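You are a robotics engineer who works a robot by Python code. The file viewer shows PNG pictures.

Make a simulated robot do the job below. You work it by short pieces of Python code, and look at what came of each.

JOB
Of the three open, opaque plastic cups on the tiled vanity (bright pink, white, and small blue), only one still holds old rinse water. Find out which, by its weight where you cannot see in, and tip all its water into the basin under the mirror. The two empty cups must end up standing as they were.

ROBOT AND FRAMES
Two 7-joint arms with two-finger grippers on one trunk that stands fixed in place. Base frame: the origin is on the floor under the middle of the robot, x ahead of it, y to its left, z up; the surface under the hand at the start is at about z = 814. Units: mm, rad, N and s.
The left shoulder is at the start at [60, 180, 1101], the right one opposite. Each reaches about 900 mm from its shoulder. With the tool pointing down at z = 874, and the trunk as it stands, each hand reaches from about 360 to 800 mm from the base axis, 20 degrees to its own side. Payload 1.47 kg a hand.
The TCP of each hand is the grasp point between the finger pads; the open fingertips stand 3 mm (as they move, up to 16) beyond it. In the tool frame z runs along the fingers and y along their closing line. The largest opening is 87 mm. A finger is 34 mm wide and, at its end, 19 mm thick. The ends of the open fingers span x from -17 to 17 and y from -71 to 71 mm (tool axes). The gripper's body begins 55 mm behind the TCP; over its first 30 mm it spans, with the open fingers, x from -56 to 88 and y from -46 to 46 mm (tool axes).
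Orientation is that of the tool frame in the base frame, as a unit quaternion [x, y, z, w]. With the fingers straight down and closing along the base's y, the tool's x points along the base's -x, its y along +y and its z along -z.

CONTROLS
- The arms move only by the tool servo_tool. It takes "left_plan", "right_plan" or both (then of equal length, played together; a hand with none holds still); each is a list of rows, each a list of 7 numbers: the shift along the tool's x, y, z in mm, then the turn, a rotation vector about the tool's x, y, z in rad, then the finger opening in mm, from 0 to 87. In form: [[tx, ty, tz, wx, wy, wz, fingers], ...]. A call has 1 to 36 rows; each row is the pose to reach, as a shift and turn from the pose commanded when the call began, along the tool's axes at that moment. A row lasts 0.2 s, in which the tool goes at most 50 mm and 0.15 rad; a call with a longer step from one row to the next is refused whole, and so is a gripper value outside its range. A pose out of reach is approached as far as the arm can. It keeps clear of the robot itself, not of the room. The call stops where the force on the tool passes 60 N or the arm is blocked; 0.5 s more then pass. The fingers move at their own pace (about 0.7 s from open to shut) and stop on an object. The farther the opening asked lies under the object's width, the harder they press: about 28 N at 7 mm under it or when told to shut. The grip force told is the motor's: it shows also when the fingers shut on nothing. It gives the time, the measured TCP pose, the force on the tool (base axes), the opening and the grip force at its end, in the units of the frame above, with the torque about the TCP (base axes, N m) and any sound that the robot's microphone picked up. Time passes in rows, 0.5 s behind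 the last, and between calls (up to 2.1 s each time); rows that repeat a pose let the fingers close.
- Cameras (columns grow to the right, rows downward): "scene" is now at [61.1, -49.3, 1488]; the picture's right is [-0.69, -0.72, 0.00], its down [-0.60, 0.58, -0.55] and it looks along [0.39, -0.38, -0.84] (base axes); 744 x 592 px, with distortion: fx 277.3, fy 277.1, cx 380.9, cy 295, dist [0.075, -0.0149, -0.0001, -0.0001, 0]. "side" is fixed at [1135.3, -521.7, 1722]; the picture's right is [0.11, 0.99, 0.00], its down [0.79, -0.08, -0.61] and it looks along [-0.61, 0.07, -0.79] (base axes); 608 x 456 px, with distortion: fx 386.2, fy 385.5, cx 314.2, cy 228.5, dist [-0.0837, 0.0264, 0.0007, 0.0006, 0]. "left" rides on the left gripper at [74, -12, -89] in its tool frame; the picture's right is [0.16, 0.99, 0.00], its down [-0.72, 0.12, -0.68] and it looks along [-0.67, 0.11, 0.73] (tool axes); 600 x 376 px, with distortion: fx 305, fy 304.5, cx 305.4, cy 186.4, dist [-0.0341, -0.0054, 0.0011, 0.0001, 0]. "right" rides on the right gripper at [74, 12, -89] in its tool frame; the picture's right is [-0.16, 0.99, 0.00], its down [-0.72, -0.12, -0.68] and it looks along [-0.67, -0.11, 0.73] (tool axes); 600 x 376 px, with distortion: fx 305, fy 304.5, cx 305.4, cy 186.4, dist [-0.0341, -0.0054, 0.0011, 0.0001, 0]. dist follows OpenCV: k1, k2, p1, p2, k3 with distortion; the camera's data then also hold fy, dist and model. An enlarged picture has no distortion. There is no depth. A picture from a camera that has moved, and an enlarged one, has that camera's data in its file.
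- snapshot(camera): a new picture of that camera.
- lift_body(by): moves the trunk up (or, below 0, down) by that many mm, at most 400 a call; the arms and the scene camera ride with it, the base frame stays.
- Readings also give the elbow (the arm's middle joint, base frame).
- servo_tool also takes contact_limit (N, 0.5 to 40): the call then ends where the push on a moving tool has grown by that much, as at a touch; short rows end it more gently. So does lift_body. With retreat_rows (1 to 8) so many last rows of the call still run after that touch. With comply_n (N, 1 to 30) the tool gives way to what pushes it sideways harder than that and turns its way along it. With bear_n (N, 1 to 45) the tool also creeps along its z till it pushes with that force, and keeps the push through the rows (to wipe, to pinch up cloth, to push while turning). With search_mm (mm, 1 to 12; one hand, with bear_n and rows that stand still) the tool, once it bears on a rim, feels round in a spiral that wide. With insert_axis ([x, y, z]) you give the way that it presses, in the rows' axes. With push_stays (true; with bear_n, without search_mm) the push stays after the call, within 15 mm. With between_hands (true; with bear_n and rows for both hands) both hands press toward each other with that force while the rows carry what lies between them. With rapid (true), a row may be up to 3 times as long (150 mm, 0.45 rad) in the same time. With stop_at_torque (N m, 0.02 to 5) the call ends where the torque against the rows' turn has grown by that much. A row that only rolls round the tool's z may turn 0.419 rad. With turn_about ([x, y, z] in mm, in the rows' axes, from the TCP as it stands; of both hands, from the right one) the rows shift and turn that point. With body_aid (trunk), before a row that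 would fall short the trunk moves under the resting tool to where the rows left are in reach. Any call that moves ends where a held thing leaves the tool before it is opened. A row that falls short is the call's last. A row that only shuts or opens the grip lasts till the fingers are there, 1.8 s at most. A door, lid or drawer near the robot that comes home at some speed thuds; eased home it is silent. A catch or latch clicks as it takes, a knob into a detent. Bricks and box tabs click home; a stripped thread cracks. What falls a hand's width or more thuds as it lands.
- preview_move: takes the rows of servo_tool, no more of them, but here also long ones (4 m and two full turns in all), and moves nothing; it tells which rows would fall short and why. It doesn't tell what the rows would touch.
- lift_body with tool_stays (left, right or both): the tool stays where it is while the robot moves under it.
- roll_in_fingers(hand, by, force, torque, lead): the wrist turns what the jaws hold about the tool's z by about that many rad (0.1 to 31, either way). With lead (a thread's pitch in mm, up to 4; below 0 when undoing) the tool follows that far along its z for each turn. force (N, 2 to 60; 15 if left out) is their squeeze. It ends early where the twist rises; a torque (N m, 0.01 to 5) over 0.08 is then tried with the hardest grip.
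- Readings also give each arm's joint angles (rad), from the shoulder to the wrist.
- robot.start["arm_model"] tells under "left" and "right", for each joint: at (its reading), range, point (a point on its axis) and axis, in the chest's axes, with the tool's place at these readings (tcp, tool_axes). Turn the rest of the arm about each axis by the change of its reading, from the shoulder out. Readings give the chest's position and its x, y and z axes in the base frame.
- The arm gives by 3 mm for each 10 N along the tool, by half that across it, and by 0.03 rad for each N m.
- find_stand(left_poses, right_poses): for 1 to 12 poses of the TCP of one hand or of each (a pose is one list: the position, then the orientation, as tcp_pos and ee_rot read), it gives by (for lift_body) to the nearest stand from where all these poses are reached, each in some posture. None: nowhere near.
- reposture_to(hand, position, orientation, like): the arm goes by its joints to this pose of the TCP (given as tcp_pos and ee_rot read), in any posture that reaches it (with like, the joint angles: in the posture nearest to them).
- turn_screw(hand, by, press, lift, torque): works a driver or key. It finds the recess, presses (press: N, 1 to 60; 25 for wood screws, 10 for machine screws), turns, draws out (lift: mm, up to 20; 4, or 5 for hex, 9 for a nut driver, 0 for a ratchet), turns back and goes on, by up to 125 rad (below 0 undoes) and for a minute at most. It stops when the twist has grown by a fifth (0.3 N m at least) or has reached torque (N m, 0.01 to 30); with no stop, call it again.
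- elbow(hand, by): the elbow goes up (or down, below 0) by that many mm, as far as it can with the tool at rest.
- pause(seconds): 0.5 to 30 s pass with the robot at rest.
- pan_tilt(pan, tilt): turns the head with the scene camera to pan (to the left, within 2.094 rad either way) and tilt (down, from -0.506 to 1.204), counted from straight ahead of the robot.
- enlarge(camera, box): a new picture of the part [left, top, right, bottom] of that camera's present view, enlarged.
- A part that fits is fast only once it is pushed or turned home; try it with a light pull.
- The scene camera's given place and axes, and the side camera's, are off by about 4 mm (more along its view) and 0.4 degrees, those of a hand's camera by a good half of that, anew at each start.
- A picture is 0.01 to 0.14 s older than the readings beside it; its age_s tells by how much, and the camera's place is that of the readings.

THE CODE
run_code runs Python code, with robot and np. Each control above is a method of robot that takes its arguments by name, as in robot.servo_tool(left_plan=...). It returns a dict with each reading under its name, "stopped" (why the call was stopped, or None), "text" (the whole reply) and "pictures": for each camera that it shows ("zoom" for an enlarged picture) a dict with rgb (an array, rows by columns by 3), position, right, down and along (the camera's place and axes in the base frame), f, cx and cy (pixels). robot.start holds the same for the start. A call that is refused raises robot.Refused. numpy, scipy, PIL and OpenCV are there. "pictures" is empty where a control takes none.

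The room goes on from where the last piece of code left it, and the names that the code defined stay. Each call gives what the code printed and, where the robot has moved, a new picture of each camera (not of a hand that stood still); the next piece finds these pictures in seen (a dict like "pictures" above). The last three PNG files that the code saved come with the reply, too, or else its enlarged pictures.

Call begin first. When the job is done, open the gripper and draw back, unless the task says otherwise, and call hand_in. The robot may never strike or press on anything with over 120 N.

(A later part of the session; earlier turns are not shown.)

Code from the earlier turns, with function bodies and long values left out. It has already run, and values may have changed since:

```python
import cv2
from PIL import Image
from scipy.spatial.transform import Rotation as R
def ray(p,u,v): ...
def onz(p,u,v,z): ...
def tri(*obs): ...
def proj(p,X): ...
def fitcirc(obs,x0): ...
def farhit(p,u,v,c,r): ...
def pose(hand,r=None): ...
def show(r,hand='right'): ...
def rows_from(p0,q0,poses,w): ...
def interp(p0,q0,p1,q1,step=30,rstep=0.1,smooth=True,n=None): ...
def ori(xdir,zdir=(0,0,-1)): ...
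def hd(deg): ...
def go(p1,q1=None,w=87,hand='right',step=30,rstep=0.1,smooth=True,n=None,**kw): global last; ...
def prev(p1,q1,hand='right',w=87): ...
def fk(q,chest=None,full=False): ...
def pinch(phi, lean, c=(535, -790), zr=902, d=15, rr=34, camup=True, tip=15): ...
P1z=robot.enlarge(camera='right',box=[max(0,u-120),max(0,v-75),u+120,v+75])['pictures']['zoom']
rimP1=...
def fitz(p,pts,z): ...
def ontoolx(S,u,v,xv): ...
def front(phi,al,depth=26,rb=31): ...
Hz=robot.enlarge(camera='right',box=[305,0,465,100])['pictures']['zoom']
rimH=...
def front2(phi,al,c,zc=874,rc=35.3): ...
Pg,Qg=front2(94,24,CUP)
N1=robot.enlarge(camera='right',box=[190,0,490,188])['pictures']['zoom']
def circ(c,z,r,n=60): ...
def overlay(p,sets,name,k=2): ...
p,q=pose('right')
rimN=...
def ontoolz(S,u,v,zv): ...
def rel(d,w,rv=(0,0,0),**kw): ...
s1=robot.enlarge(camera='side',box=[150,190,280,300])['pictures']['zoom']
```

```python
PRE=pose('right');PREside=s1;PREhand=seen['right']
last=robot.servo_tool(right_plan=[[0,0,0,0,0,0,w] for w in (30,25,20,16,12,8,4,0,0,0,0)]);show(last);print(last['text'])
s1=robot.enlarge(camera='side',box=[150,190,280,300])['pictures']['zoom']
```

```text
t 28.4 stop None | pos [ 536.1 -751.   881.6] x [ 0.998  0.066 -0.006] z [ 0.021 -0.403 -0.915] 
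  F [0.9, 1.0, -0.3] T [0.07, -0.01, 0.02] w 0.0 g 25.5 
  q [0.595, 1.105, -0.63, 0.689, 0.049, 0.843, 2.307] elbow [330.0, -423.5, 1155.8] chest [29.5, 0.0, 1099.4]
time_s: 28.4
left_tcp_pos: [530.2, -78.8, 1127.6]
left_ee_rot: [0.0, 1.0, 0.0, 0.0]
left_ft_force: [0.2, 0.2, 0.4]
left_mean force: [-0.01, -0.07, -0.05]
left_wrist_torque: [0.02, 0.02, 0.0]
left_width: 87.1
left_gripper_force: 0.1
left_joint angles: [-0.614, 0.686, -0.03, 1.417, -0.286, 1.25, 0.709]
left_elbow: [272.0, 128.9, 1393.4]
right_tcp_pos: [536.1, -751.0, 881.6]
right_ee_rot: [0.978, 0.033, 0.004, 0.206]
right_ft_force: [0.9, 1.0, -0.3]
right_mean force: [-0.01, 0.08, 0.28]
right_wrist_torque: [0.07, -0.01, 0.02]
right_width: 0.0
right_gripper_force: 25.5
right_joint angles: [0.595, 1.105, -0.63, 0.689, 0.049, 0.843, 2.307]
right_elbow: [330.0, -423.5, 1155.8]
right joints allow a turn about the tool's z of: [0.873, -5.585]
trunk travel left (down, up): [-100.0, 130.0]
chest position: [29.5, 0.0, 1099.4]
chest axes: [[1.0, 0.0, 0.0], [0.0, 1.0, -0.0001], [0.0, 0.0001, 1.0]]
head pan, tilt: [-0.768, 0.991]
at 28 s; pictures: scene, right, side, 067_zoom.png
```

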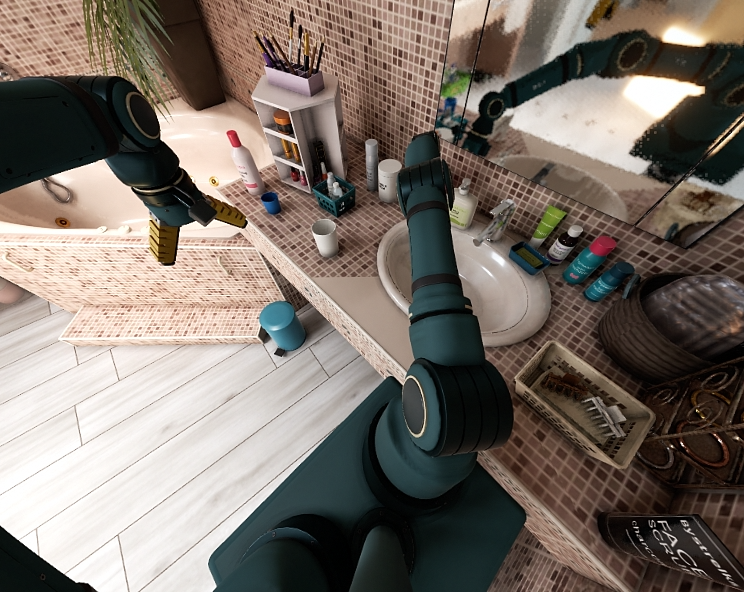

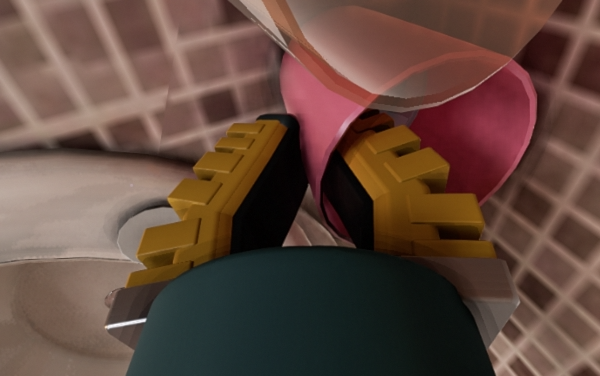

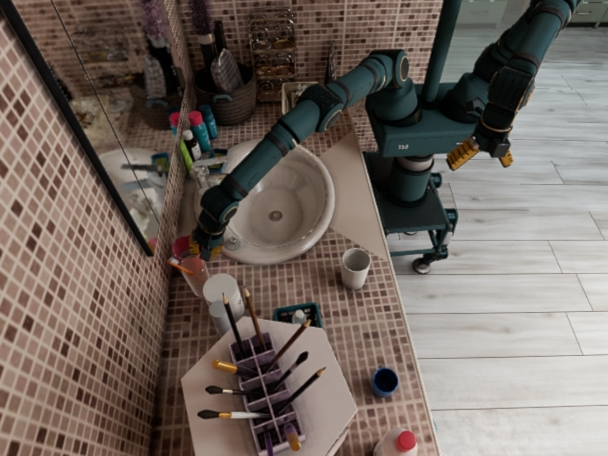

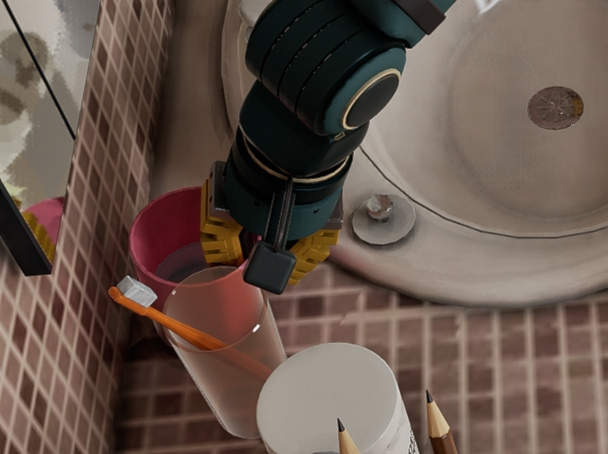

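```python
GR=pose('right');GRhand=seen['right']
r=rel((-2,2,20),0,step=4)
last=robot.pause(seconds=3);show(last);print([l for l in last['text'].split('\n') if 'mean' in l or 'sound' in l])
s1=robot.enlarge(camera='side',box=[150,190,280,300])['pictures']['zoom']
```

```text
t 30.6 stop None | pos [ 534.5 -748.9  903.5] x [ 0.998  0.066 -0.006] z [ 0.021 -0.403 -0.915] 
  F [0.5, 0.8, 2.5] T [0.09, 0.03, 0.0] w 0.0 g 25.3 
  q [0.574, 1.061, -0.637, 0.723, 0.045, 0.855, 2.3] elbow [327.3, -419.6, 1174.6] chest [29.4, 0.1, 1099.4]
t 33.6 stop None | pos [ 534.5 -748.9  903.5] x [ 0.998  0.066 -0.006] z [ 0.021 -0.403 -0.915] 
  F [-0.4, 0.7, 2.6] T [0.05, 0.0, -0.02] w 0.0 g 25.1 
  q [0.574, 1.061, -0.637, 0.723, 0.045, 0.855, 2.3] elbow [327.3, -419.6, 1174.6] chest [29.4, 0.1, 1099.4]
['left_mean force: [0.06, 0.01, 0.01]', 'right_mean force: [-0.16, 0.71, 2.13]']
at 34 s; pictures: scene, right, side, 071_zoom.png
```

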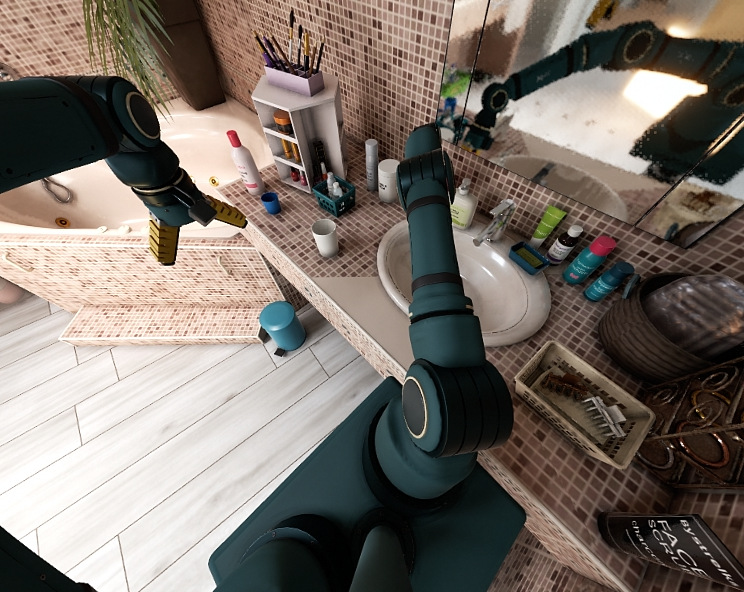

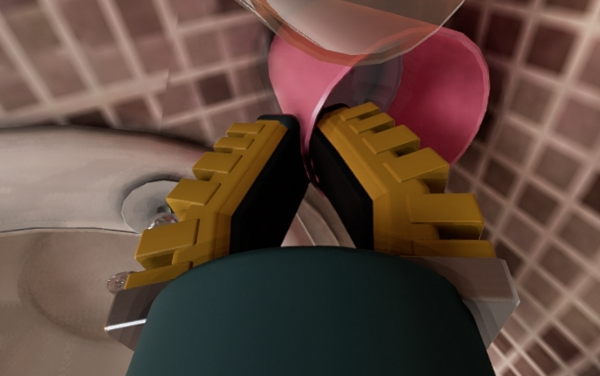

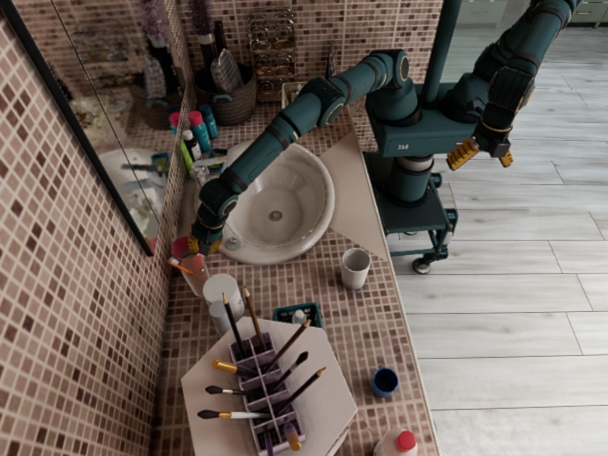

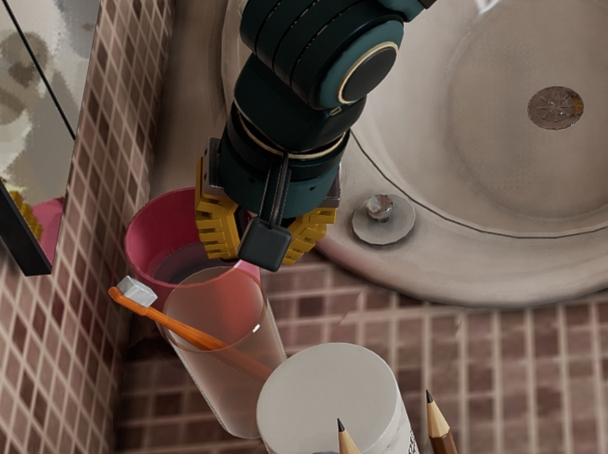

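```python
z1=robot.enlarge(camera='right',box=[240,60,420,200])['pictures']['zoom']
im=np.hstack([cv2.resize(np.ascontiguousarray(x['rgb'][0:260,200:560]),None,fx=1.6,fy=1.6,interpolation=cv2.INTER_CUBIC) for x in (PREhand,GRhand,seen['right'])])
Image.fromarray(np.clip((im/255.)**0.7*255,0,255).astype('uint8')).save('cmp.png')
Image.fromarray(np.clip((z1['rgb']/255.)**0.6*255,0,255).astype('uint8')).resize((1200,752)).save('z1.png')
```

```text
at 34 s; pictures: cmp.png, z1.png
```

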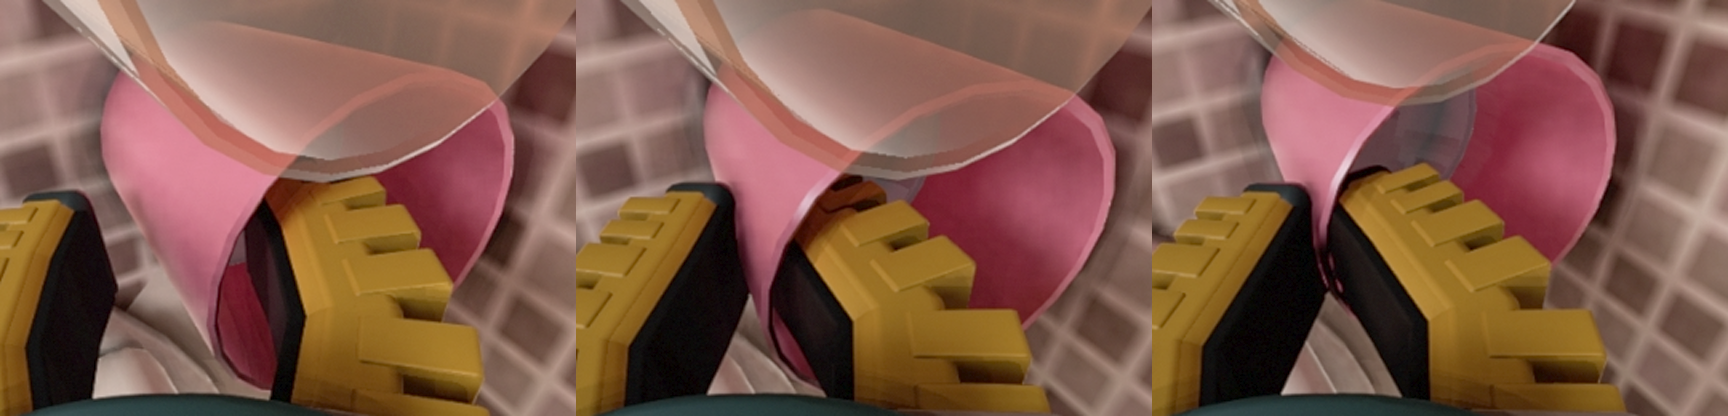

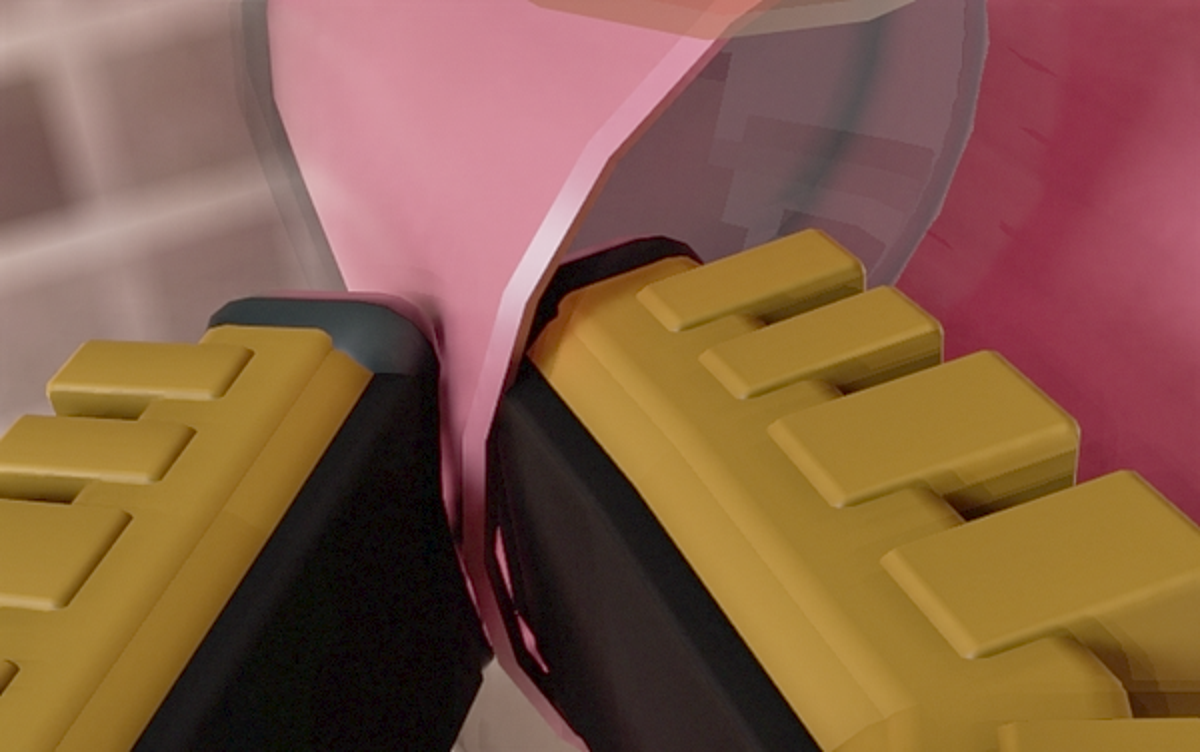

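```python
def hold(ws): 
    global last
    last=robot.servo_tool(right_plan=[[0,0,0,0,0,0,w] for w in ws]);show(last);extra();return last
def extra(): print([l for l in last['text'].split('\n') if 'right_mean' in l or 'sound' in l.lower() or 'heard' in l.lower()])
hold((4,8,12,16,20,25,30,35,35,35))
N2=robot.enlarge(camera='right',box=[220,0,520,220])['pictures']['zoom']
s1=robot.enlarge(camera='side',box=[150,190,280,300])['pictures']['zoom']
```

```text
t 36.2 stop None | pos [ 537.3 -749.9  903.2] x [0.998 0.067 0.   ] z [ 0.027 -0.402 -0.915] 
  F [0.4, 0.0, 0.1] T [0.01, 0.0, 0.0] w 36.0 g 4.5 
  q [0.574, 1.063, -0.637, 0.724, 0.045, 0.85, 2.302] elbow [327.7, -417.8, 1174.7] chest [29.5, -0.1, 1099.4]
['right_mean force: [0.0, 0.09, 0.57]']
at 36 s; pictures: scene, right, side, 075_zoom.png, 076_zoom.png
```

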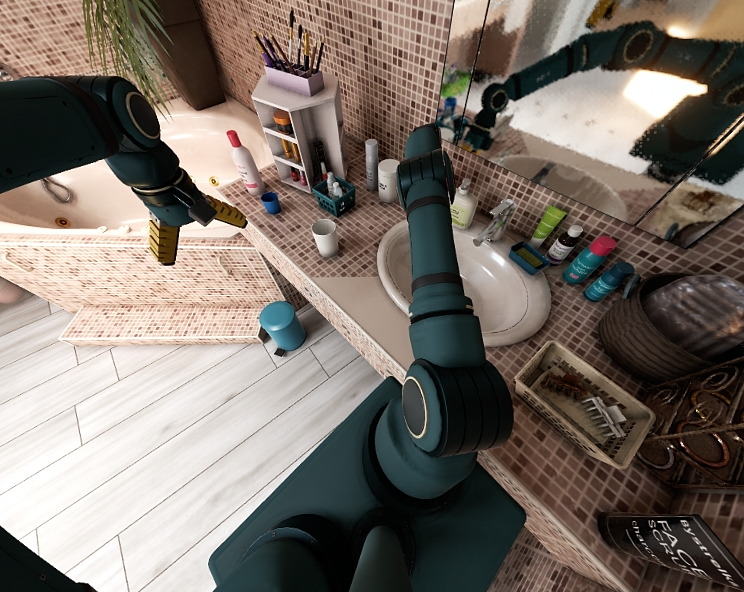

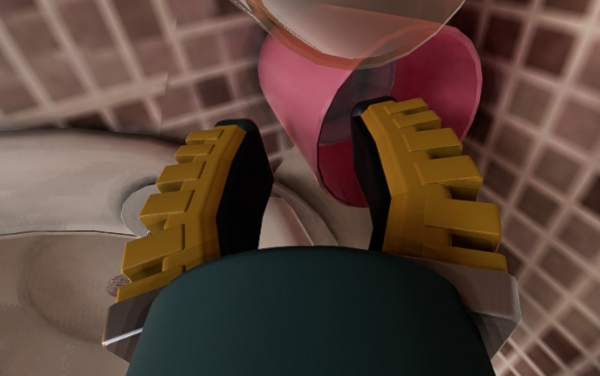

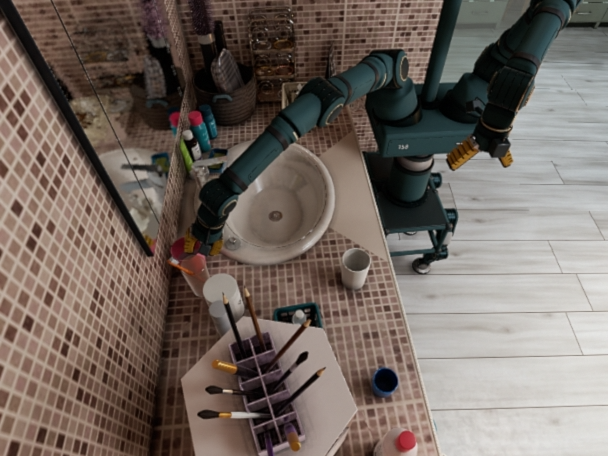

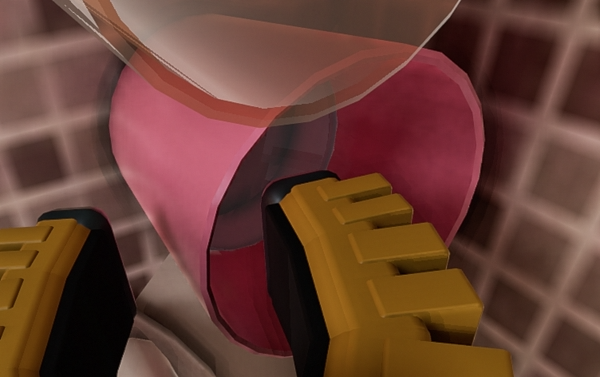

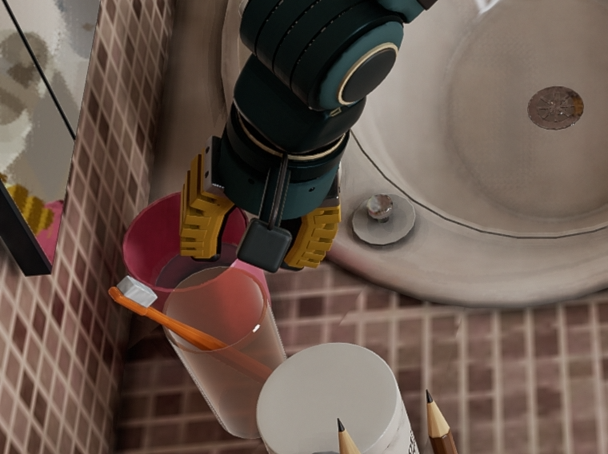

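```python
r=rel((0,3,40),35,step=10)
hold((35,35,35,35,35,35,35,35))
hold((20,10,0,0,0,0,0,0,0,0))
z2=robot.enlarge(camera='right',box=[240,60,420,200])['pictures']['zoom']
Image.fromarray(np.clip((z2['rgb']/255.)**0.6*255,0,255).astype('uint8')).resize((1200,752)).save('z2.png')
Image.fromarray(np.clip((z2['rgb']*.5+z1['rgb']*.5)/255.,0,1).__pow__(0.6).__mul__(255).astype('uint8')).resize((1200,752)).save('z12.png')
```

```text
t 37.9 stop None | pos [ 535.5 -744.2  942.3] x [0.998 0.067 0.   ] z [ 0.027 -0.404 -0.914] 
  F [0.4, 0.5, -0.2] T [-0.01, -0.01, 0.03] w 36.0 g 4.7 
  q [0.538, 0.993, -0.651, 0.759, 0.037, 0.888, 2.293] elbow [322.1, -411.0, 1198.8] chest [29.6, -0.1, 1099.4]
t 39.6 stop None | pos [ 535.3 -744.2  942.4] x [0.998 0.067 0.   ] z [ 0.027 -0.402 -0.915] 
  F [0.1, 0.0, -0.7] T [-0.02, 0.01, -0.02] w 36.0 g 4.5 
  q [0.538, 0.993, -0.651, 0.759, 0.037, 0.89, 2.293] elbow [322.1, -411.0, 1198.8] chest [29.5, -0.1, 1099.4]
['right_mean force: [-0.07, 0.16, 0.09]']
t 42.6 stop None | pos [ 535.2 -744.3  942.5] x [0.998 0.067 0.   ] z [ 0.027 -0.404 -0.914] 
  F [0.6, -0.4, -1.1] T [-0.04, 0.02, 0.01] w 0.0 g 19.0 
  q [0.538, 0.993, -0.651, 0.759, 0.037, 0.89, 2.293] elbow [322.1, -411.0, 1198.8] chest [29.5, -0.1, 1099.4]
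['right_mean force: [0.02, 0.0, 0.2]']
at 43 s; pictures: scene, right, side, z2.png, z12.png
```

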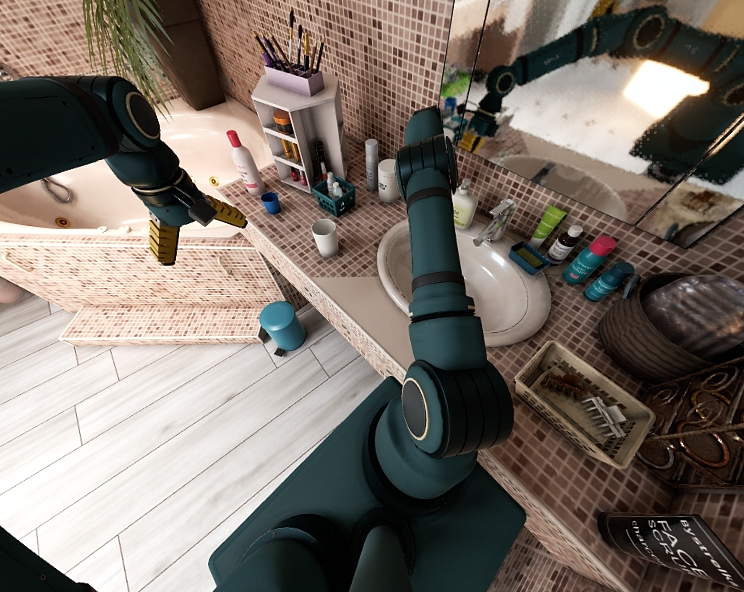

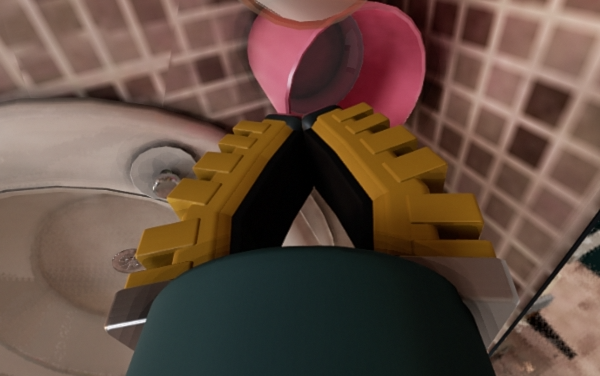

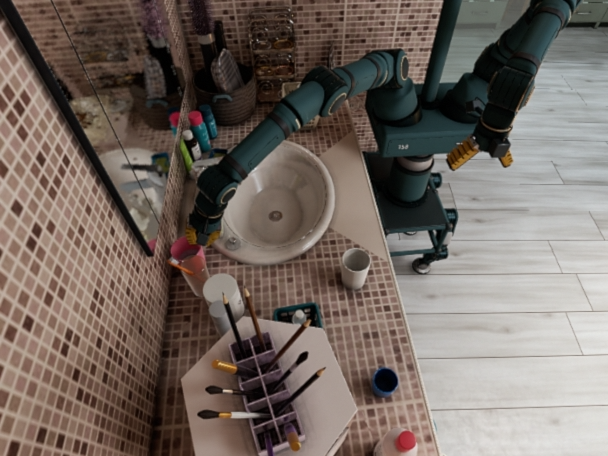

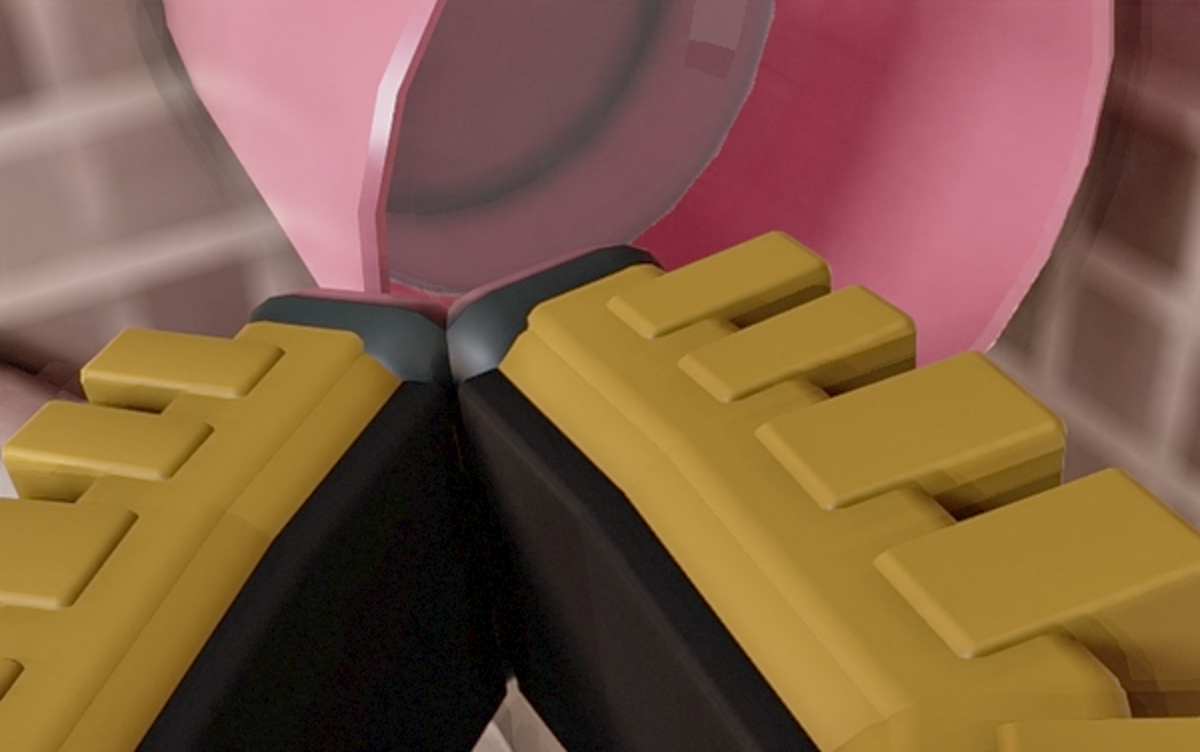

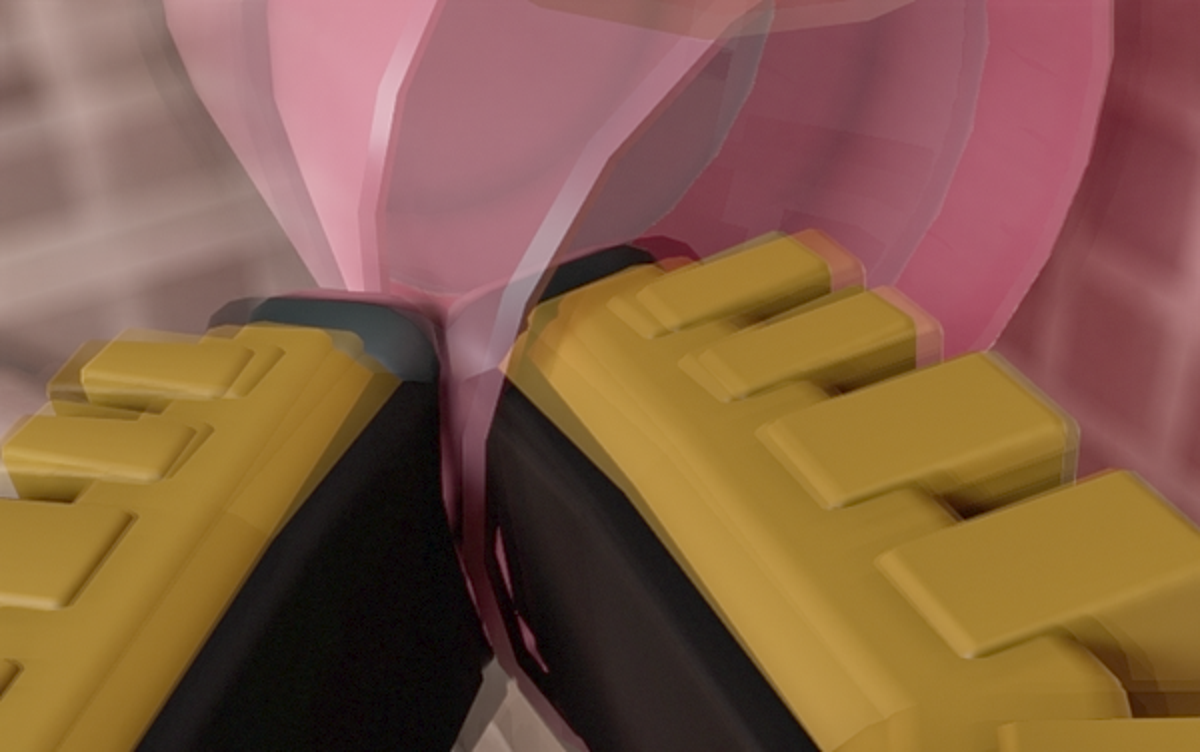

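```python
hold((15,35,35,35,35))
r=rel((0.5,-7.5,-35),35,step=10,contact_limit=3)
r=rel((0,0,-28),35,step=8,contact_limit=3)
s1=robot.enlarge(camera='side',box=[150,190,280,300])['pictures']['zoom']
```

```text
t 44.4 stop None | pos [ 535.2 -744.3  942.4] x [0.998 0.067 0.   ] z [ 0.027 -0.402 -0.915] 
  F [-0.2, -0.3, -0.3] T [0.0, 0.0, -0.01] w 36.4 g 4.3 
  q [0.538, 0.993, -0.651, 0.759, 0.037, 0.89, 2.293] elbow [322.1, -411.0, 1198.8] chest [29.5, -0.1, 1099.4]
['right_mean force: [0.16, -0.06, -0.12]']
t 46.5 stop None | pos [ 536.5 -752.5  906. ] x [0.998 0.067 0.   ] z [ 0.027 -0.402 -0.915] 
  F [0.3, -0.7, -0.8] T [0.01, 0.03, 0.02] w 36.4 g 4.5 
  q [0.585, 1.068, -0.639, 0.691, 0.052, 0.873, 2.295] elbow [325.6, -422.2, 1168.6] chest [29.4, 0.0, 1099.4]
t 48.1 stop None | pos [ 535.7 -753.5  879.6] x [0.998 0.067 0.   ] z [ 0.027 -0.404 -0.914] 
  F [0.2, -0.8, 0.5] T [0.0, 0.01, 0.01] w 36.4 g 4.4 
  q [0.6, 1.112, -0.635, 0.681, 0.058, 0.84, 2.304] elbow [328.5, -422.0, 1153.2] chest [29.4, -0.1, 1099.4]
at 48 s; pictures: scene, right, side, 086_zoom.png
```

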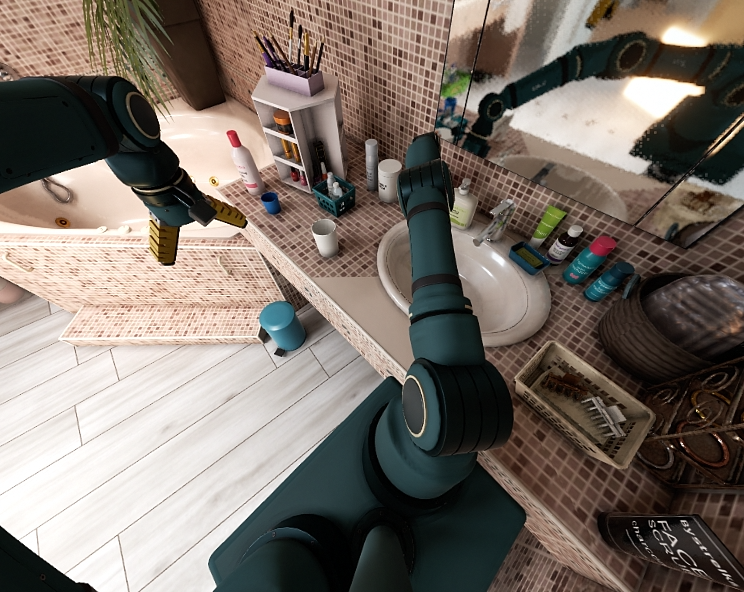

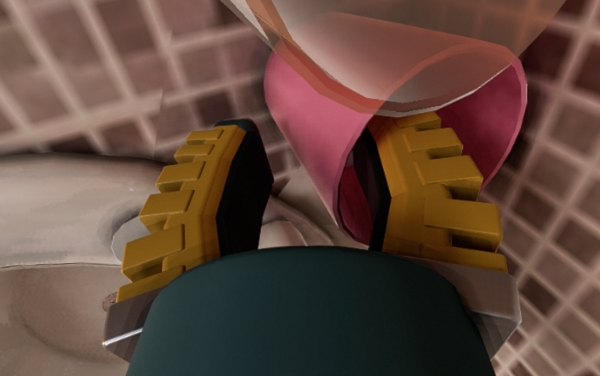

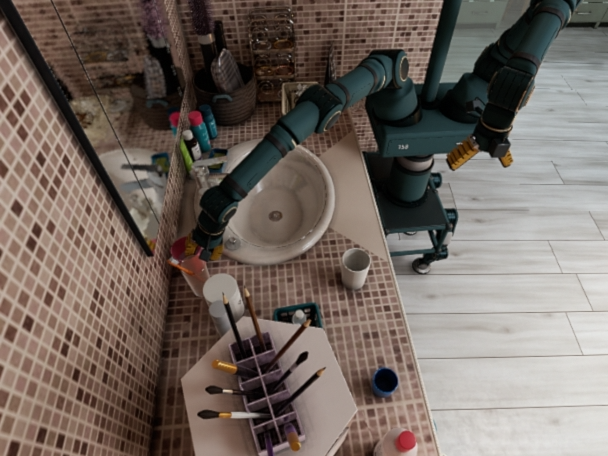

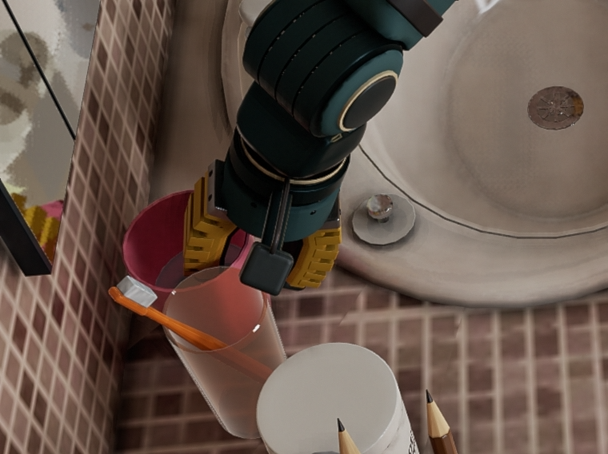

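```python
ims=[]
def snap():
    s=robot.snapshot(camera='right')['pictures']['right'];ims.append(s['rgb'][0:260,220:560].copy());return s
def strip(name='strip.png',k=1.2,cols=3):
    L=[cv2.resize(np.ascontiguousarray(x),None,fx=k,fy=k,interpolation=cv2.INTER_CUBIC) for x in ims]
    while len(L)%cols:L.append(np.zeros_like(L[0]))
    im=np.vstack([np.hstack(L[i:i+cols]) for i in range(0,len(L),cols)])
    Image.fromarray(np.clip((im/255.)**0.75*255,0,255).astype('uint8')).save(name)
def wait(s=2):
    global last
    last=robot.pause(seconds=s);show(last);extra();return last
r=rel((0,3,0),35,n=2)
snap()
hold((28,20,14,8,0,0,0));snap()
wait(2);snap()
last=robot.lift_body(by=4);show(last);wait(1.5);snap()
last=robot.lift_body(by=4);show(last);wait(1.5);snap()
strip()
```

```text
t 48.9 stop None | pos [ 536.8 -751.   879.4] x [0.998 0.067 0.   ] z [ 0.027 -0.404 -0.914] 
  F [-0.3, 0.0, -0.1] T [-0.01, 0.01, 0.0] w 36.4 g 4.3 
  q [0.595, 1.108, -0.637, 0.693, 0.058, 0.834, 2.306] elbow [329.1, -421.4, 1157.9] chest [29.5, 0.0, 1099.4]
t 50.8 stop None | pos [ 536.8 -750.7  879.3] x [0.998 0.067 0.   ] z [ 0.027 -0.401 -0.916] 
  F [-0.3, 0.7, 0.9] T [0.07, -0.02, 0.01] w 0.0 g 24.9 
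  q [0.595, 1.108, -0.635, 0.693, 0.058, 0.834, 2.306] elbow [329.1, -421.4, 1157.9] chest [29.5, 0.0, 1099.4]
['right_mean force: [0.02, 0.22, 0.36]']
t 52.8 stop None | pos [ 536.8 -750.7  879.3] x [ 0.998  0.067 -0.002] z [ 0.025 -0.403 -0.915] 
  F [0.6, 0.9, 0.8] T [0.06, 0.01, 0.01] w 0.0 g 25.5 
  q [0.595, 1.108, -0.635, 0.693, 0.058, 0.834, 2.306] elbow [329.1, -421.4, 1157.9] chest [29.5, 0.0, 1099.4]
['right_mean force: [0.0, 0.4, 0.68]']
t 53.6 stop None | pos [ 535.2 -751.3  881.4] x [ 0.998  0.067 -0.004] z [ 0.023 -0.401 -0.916] 
  F [-0.9, 0.1, -3.0] T [0.07, 0.0, 0.02] w 0.0 g 24.6 
  q [0.599, 1.107, -0.621, 0.693, 0.044, 0.834, 2.311] elbow [329.2, -426.0, 1157.8] chest [29.6, -0.7, 1102.8]
t 55.1 stop None | pos [ 536.8 -751.5  881.2] x [ 0.998  0.067 -0.004] z [ 0.023 -0.401 -0.916] 
  F [0.3, -0.7, -1.8] T [0.1, 0.0, -0.01] w 0.0 g 25.0 
  q [0.602, 1.11, -0.621, 0.684, 0.044, 0.84, 2.311] elbow [326.4, -424.7, 1158.8] chest [29.4, -0.7, 1102.9]
['right_mean force: [-0.06, 0.07, -1.81]']
t 56.0 stop None | pos [ 536.4 -751.   886.2] x [ 0.998  0.067 -0.004] z [ 0.023 -0.401 -0.916] 
  F [0.3, -0.1, -1.5] T [0.08, 0.04, 0.03] w 0.0 g 24.5 
  q [0.599, 1.107, -0.62, 0.691, 0.04, 0.836, 2.313] elbow [328.7, -421.9, 1159.8] chest [28.8, 0.6, 1106.9]
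t 57.5 stop None | pos [ 536.6 -751.6  886.8] x [ 0.998  0.067 -0.004] z [ 0.023 -0.401 -0.916] 
  F [-0.3, 0.6, -2.0] T [0.07, 0.01, -0.02] w 0.0 g 24.9 
  q [0.6, 1.107, -0.62, 0.689, 0.04, 0.838, 2.311] elbow [328.7, -424.4, 1165.4] chest [28.7, 0.4, 1107.0]
['right_mean force: [-0.17, 0.03, -1.84]']
at 57 s; pictures: scene, right, left, side, strip.png
```

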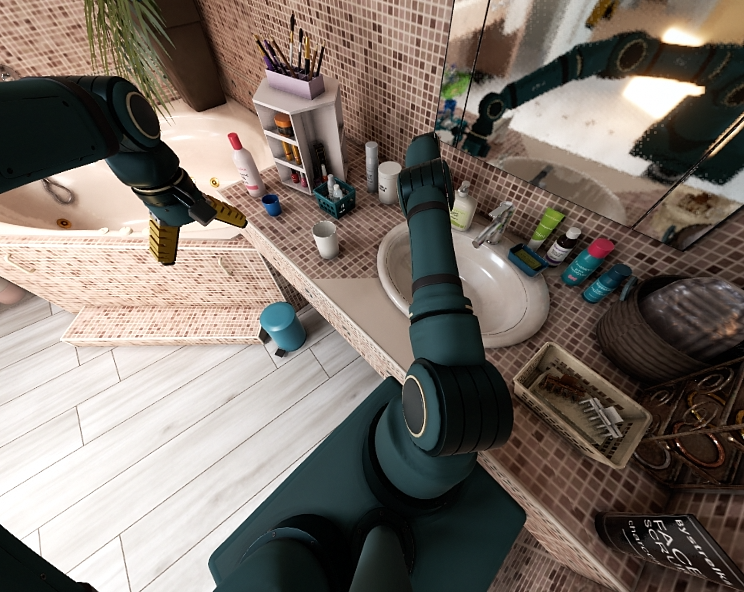

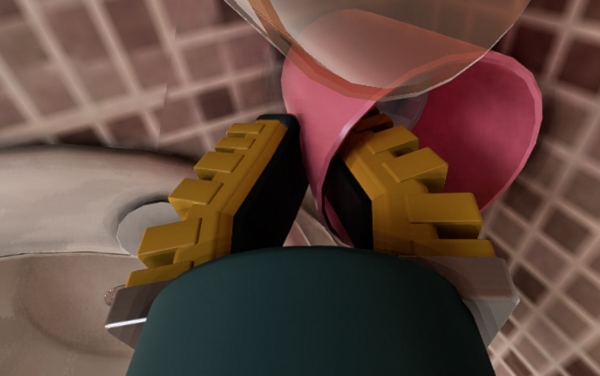

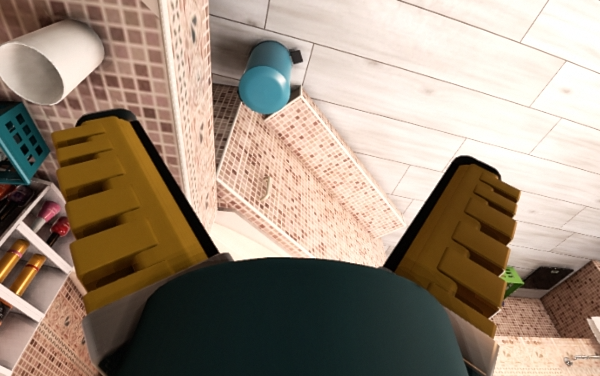

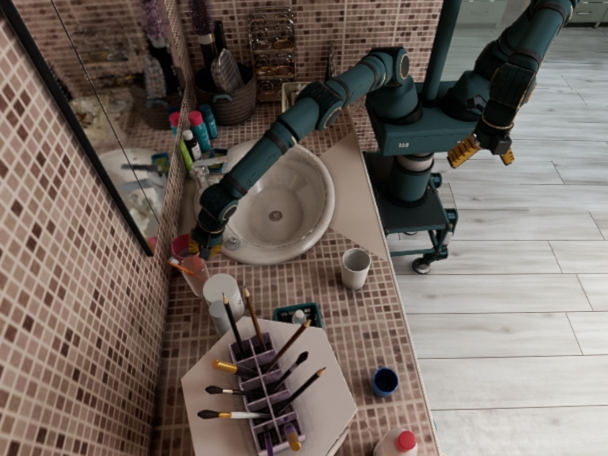

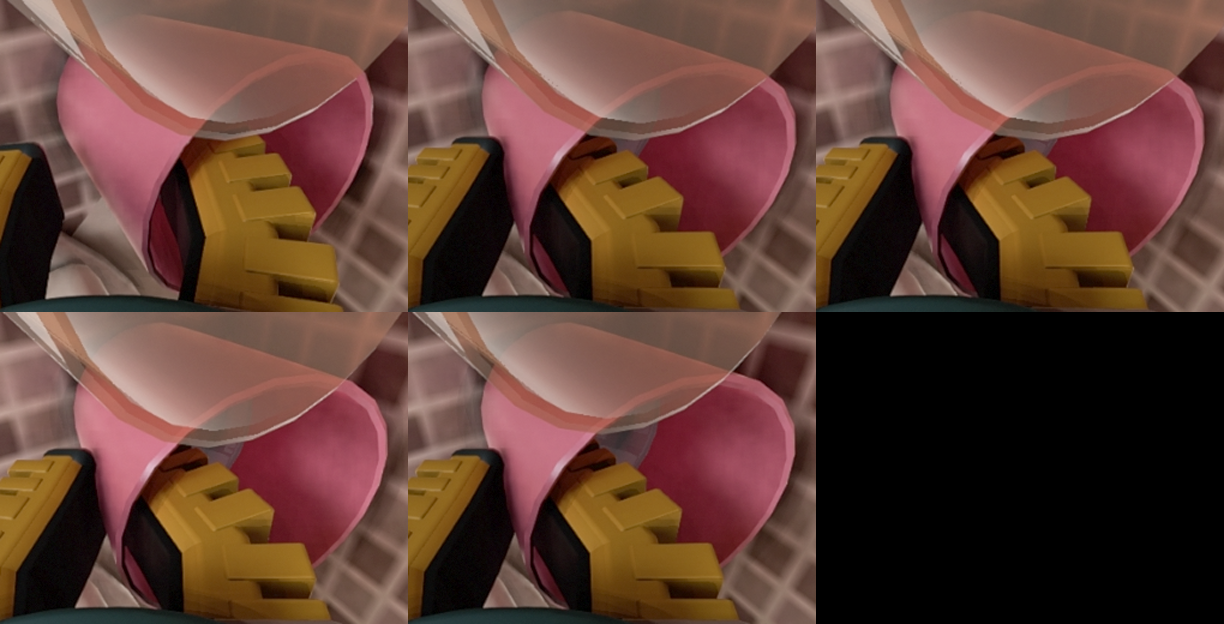

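```python
ims=[];HELD=snap()
hold((0,0,0,0,0));snap()
r=rel((0,0,3),0,n=4);wait(1);snap()
r=rel((0,0,-3),0,n=4);wait(1);snap()
strip(cols=2,k=1.6)
for x in ims[1:]: print(np.abs(x[100:200,60:330].astype(int)-ims[0][100:200,60:330]).mean())
```

```text
t 58.5 stop None | pos [ 536.6 -751.6  886.8] x [ 0.998  0.067 -0.004] z [ 0.023 -0.401 -0.916] 
  F [-0.9, -0.1, -1.7] T [0.06, 0.05, -0.01] w 0.0 g 24.5 
  q [0.6, 1.107, -0.62, 0.689, 0.04, 0.838, 2.311] elbow [328.7, -424.4, 1165.4] chest [28.7, 0.4, 1107.0]
['right_mean force: [0.21, 0.12, -2.11]']
t 59.4 stop None | pos [ 537.2 -750.7  888.7] x [ 0.998  0.067 -0.004] z [ 0.023 -0.401 -0.916] 
  F [1.0, 0.5, -2.0] T [0.12, 0.03, 0.04] w 0.0 g 25.4 
  q [0.6, 1.105, -0.62, 0.689, 0.04, 0.838, 2.311] elbow [327.7, -423.9, 1162.6] chest [28.7, 0.5, 1107.0]
t 60.4 stop None | pos [ 537.2 -750.6  888.5] x [ 0.998  0.067 -0.004] z [ 0.023 -0.401 -0.916] 
  F [0.0, -0.2, -2.2] T [0.06, -0.03, 0.01] w 0.0 g 25.1 
  q [0.6, 1.105, -0.62, 0.689, 0.04, 0.838, 2.311] elbow [327.7, -423.9, 1162.6] chest [28.7, 0.4, 1107.0]
['right_mean force: [-0.02, -0.11, -1.76]']
t 61.5 stop None | pos [ 535.9 -751.3  885.2] x [ 0.998  0.067 -0.004] z [ 0.023 -0.401 -0.916] 
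  F [-0.4, 0.7, -2.0] T [0.08, 0.01, -0.02] w 0.0 g 25.4 
  q [0.602, 1.108, -0.62, 0.686, 0.042, 0.838, 2.311] elbow [328.7, -424.7, 1162.7] chest [28.7, 0.4, 1107.0]
t 62.5 stop None | pos [ 536.  -751.2  885.2] x [ 0.998  0.067 -0.004] z [ 0.023 -0.401 -0.916] 
  F [-0.4, -0.6, -1.8] T [0.1, 0.0, 0.02] w 0.0 g 24.7 
  q [0.602, 1.11, -0.62, 0.686, 0.042, 0.838, 2.311] elbow [327.6, -423.8, 1158.0] chest [28.7, 0.4, 1107.0]
['right_mean force: [-0.2, -0.13, -1.8]']
5.711481481481481
4.792382716049382
5.13795061728395
at 63 s; pictures: scene, side, strip.png
```

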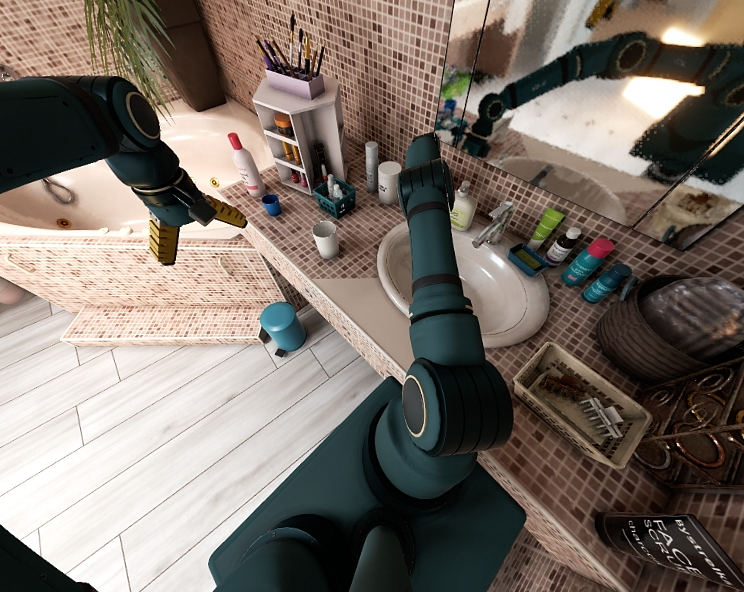

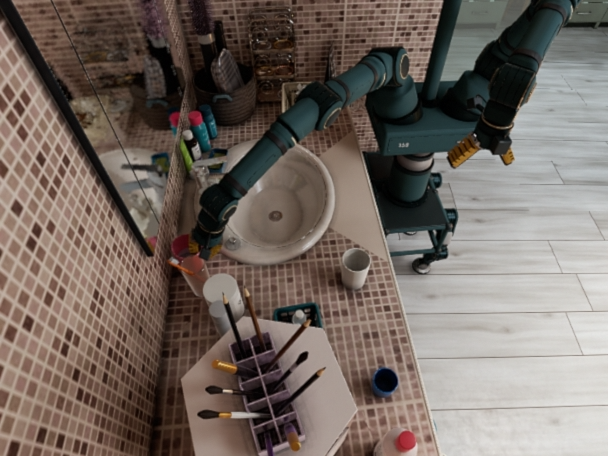

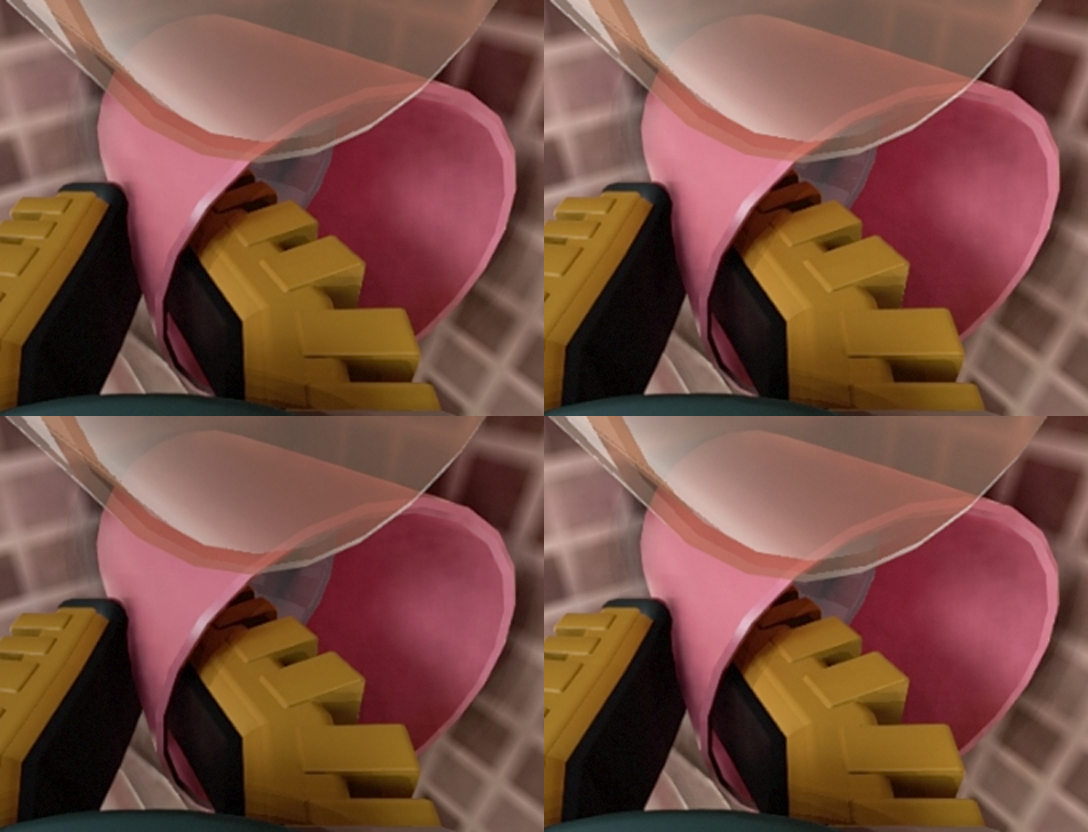

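```python
ims=[];snap()
def rimpos(s):
    x=s['rgb'].astype(int);m=(x[...,0]>1.45*x[...,1])&(x[...,2]>x[...,1]*1.02)&(x[...,0]>70);m[:, :470]=False
    ys,xs=np.nonzero(m);return int(np.percentile(xs,99.9)),round(xs.mean(),1),round(ys.mean(),1),len(xs)
print(rimpos(HELD))
r=rel((0,0,6),0,n=1);print(rimpos(snap()))
r=rel((0,0,-6),0,n=1);print(rimpos(snap()))
p,q=pose('right');up=q.inv().apply([0,0,1.])
last=robot.servo_tool(right_plan=[[*map(float,up*h),0,0,0,0] for h in (10,10,0,0,12,12,0,0,0)]);show(last);print(rimpos(snap()))
r=rel((-2,2,12),0,step=4);wait(1.5);print(rimpos(snap()))
strip()
```

```text
(541, np.float64(500.9), np.float64(122.6), 8526)
t 63.1 stop None | pos [ 535.8 -751.3  892.3] x [ 0.998  0.067 -0.002] z [ 0.025 -0.401 -0.916] 
  F [-0.6, 0.5, -1.9] T [0.11, -0.04, -0.01] w 0.0 g 24.5 
  q [0.595, 1.093, -0.621, 0.703, 0.04, 0.836, 2.309] elbow [326.6, -419.5, 1166.4] chest [28.5, 0.7, 1107.0]
(540, np.float64(500.1), np.float64(119.3), 8527)
t 63.6 stop None | pos [ 536.7 -752.8  887. ] x [ 0.998  0.067 -0.004] z [ 0.023 -0.401 -0.916] 
  F [0.3, 0.5, -1.0] T [0.07, 0.0, 0.01] w 0.0 g 24.5 
  q [0.599, 1.103, -0.621, 0.695, 0.042, 0.834, 2.309] elbow [328.0, -422.7, 1164.7] chest [28.7, 0.4, 1107.0]
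(540, np.float64(500.3), np.float64(120.3), 8458)
t 65.6 stop None | pos [ 537.8 -750.7  885.4] x [ 0.998  0.067 -0.004] z [ 0.023 -0.401 -0.916] 
  F [-0.3, 0.6, -2.1] T [0.08, 0.02, -0.01] w 0.0 g 25.3 
  q [0.602, 1.114, -0.623, 0.681, 0.045, 0.84, 2.313] elbow [327.9, -420.4, 1160.0] chest [28.6, 0.5, 1107.0]
(540, np.float64(501.3), np.float64(122.8), 8027)
t 66.8 stop None | pos [ 534.1 -749.1  899.1] x [ 0.998  0.067 -0.004] z [ 0.023 -0.401 -0.916] 
  F [0.1, -0.6, -1.7] T [0.09, -0.01, 0.01] w 0.0 g 24.9 
  q [0.581, 1.073, -0.628, 0.731, 0.04, 0.833, 2.306] elbow [329.5, -420.8, 1177.9] chest [28.6, 0.5, 1107.0]
t 68.3 stop None | pos [ 534.1 -749.3  898.9] x [ 0.998  0.067 -0.004] z [ 0.023 -0.401 -0.916] 
  F [0.2, 0.2, -2.4] T [0.09, -0.01, -0.01] w 0.0 g 25.2 
  q [0.581, 1.073, -0.628, 0.731, 0.04, 0.833, 2.306] elbow [329.5, -420.8, 1177.9] chest [28.7, 0.4, 1107.0]
['right_mean force: [-0.12, 0.11, -1.84]']
(540, np.float64(500.0), np.float64(118.6), 8491)
at 68 s; pictures: scene, right, side, strip.png
```

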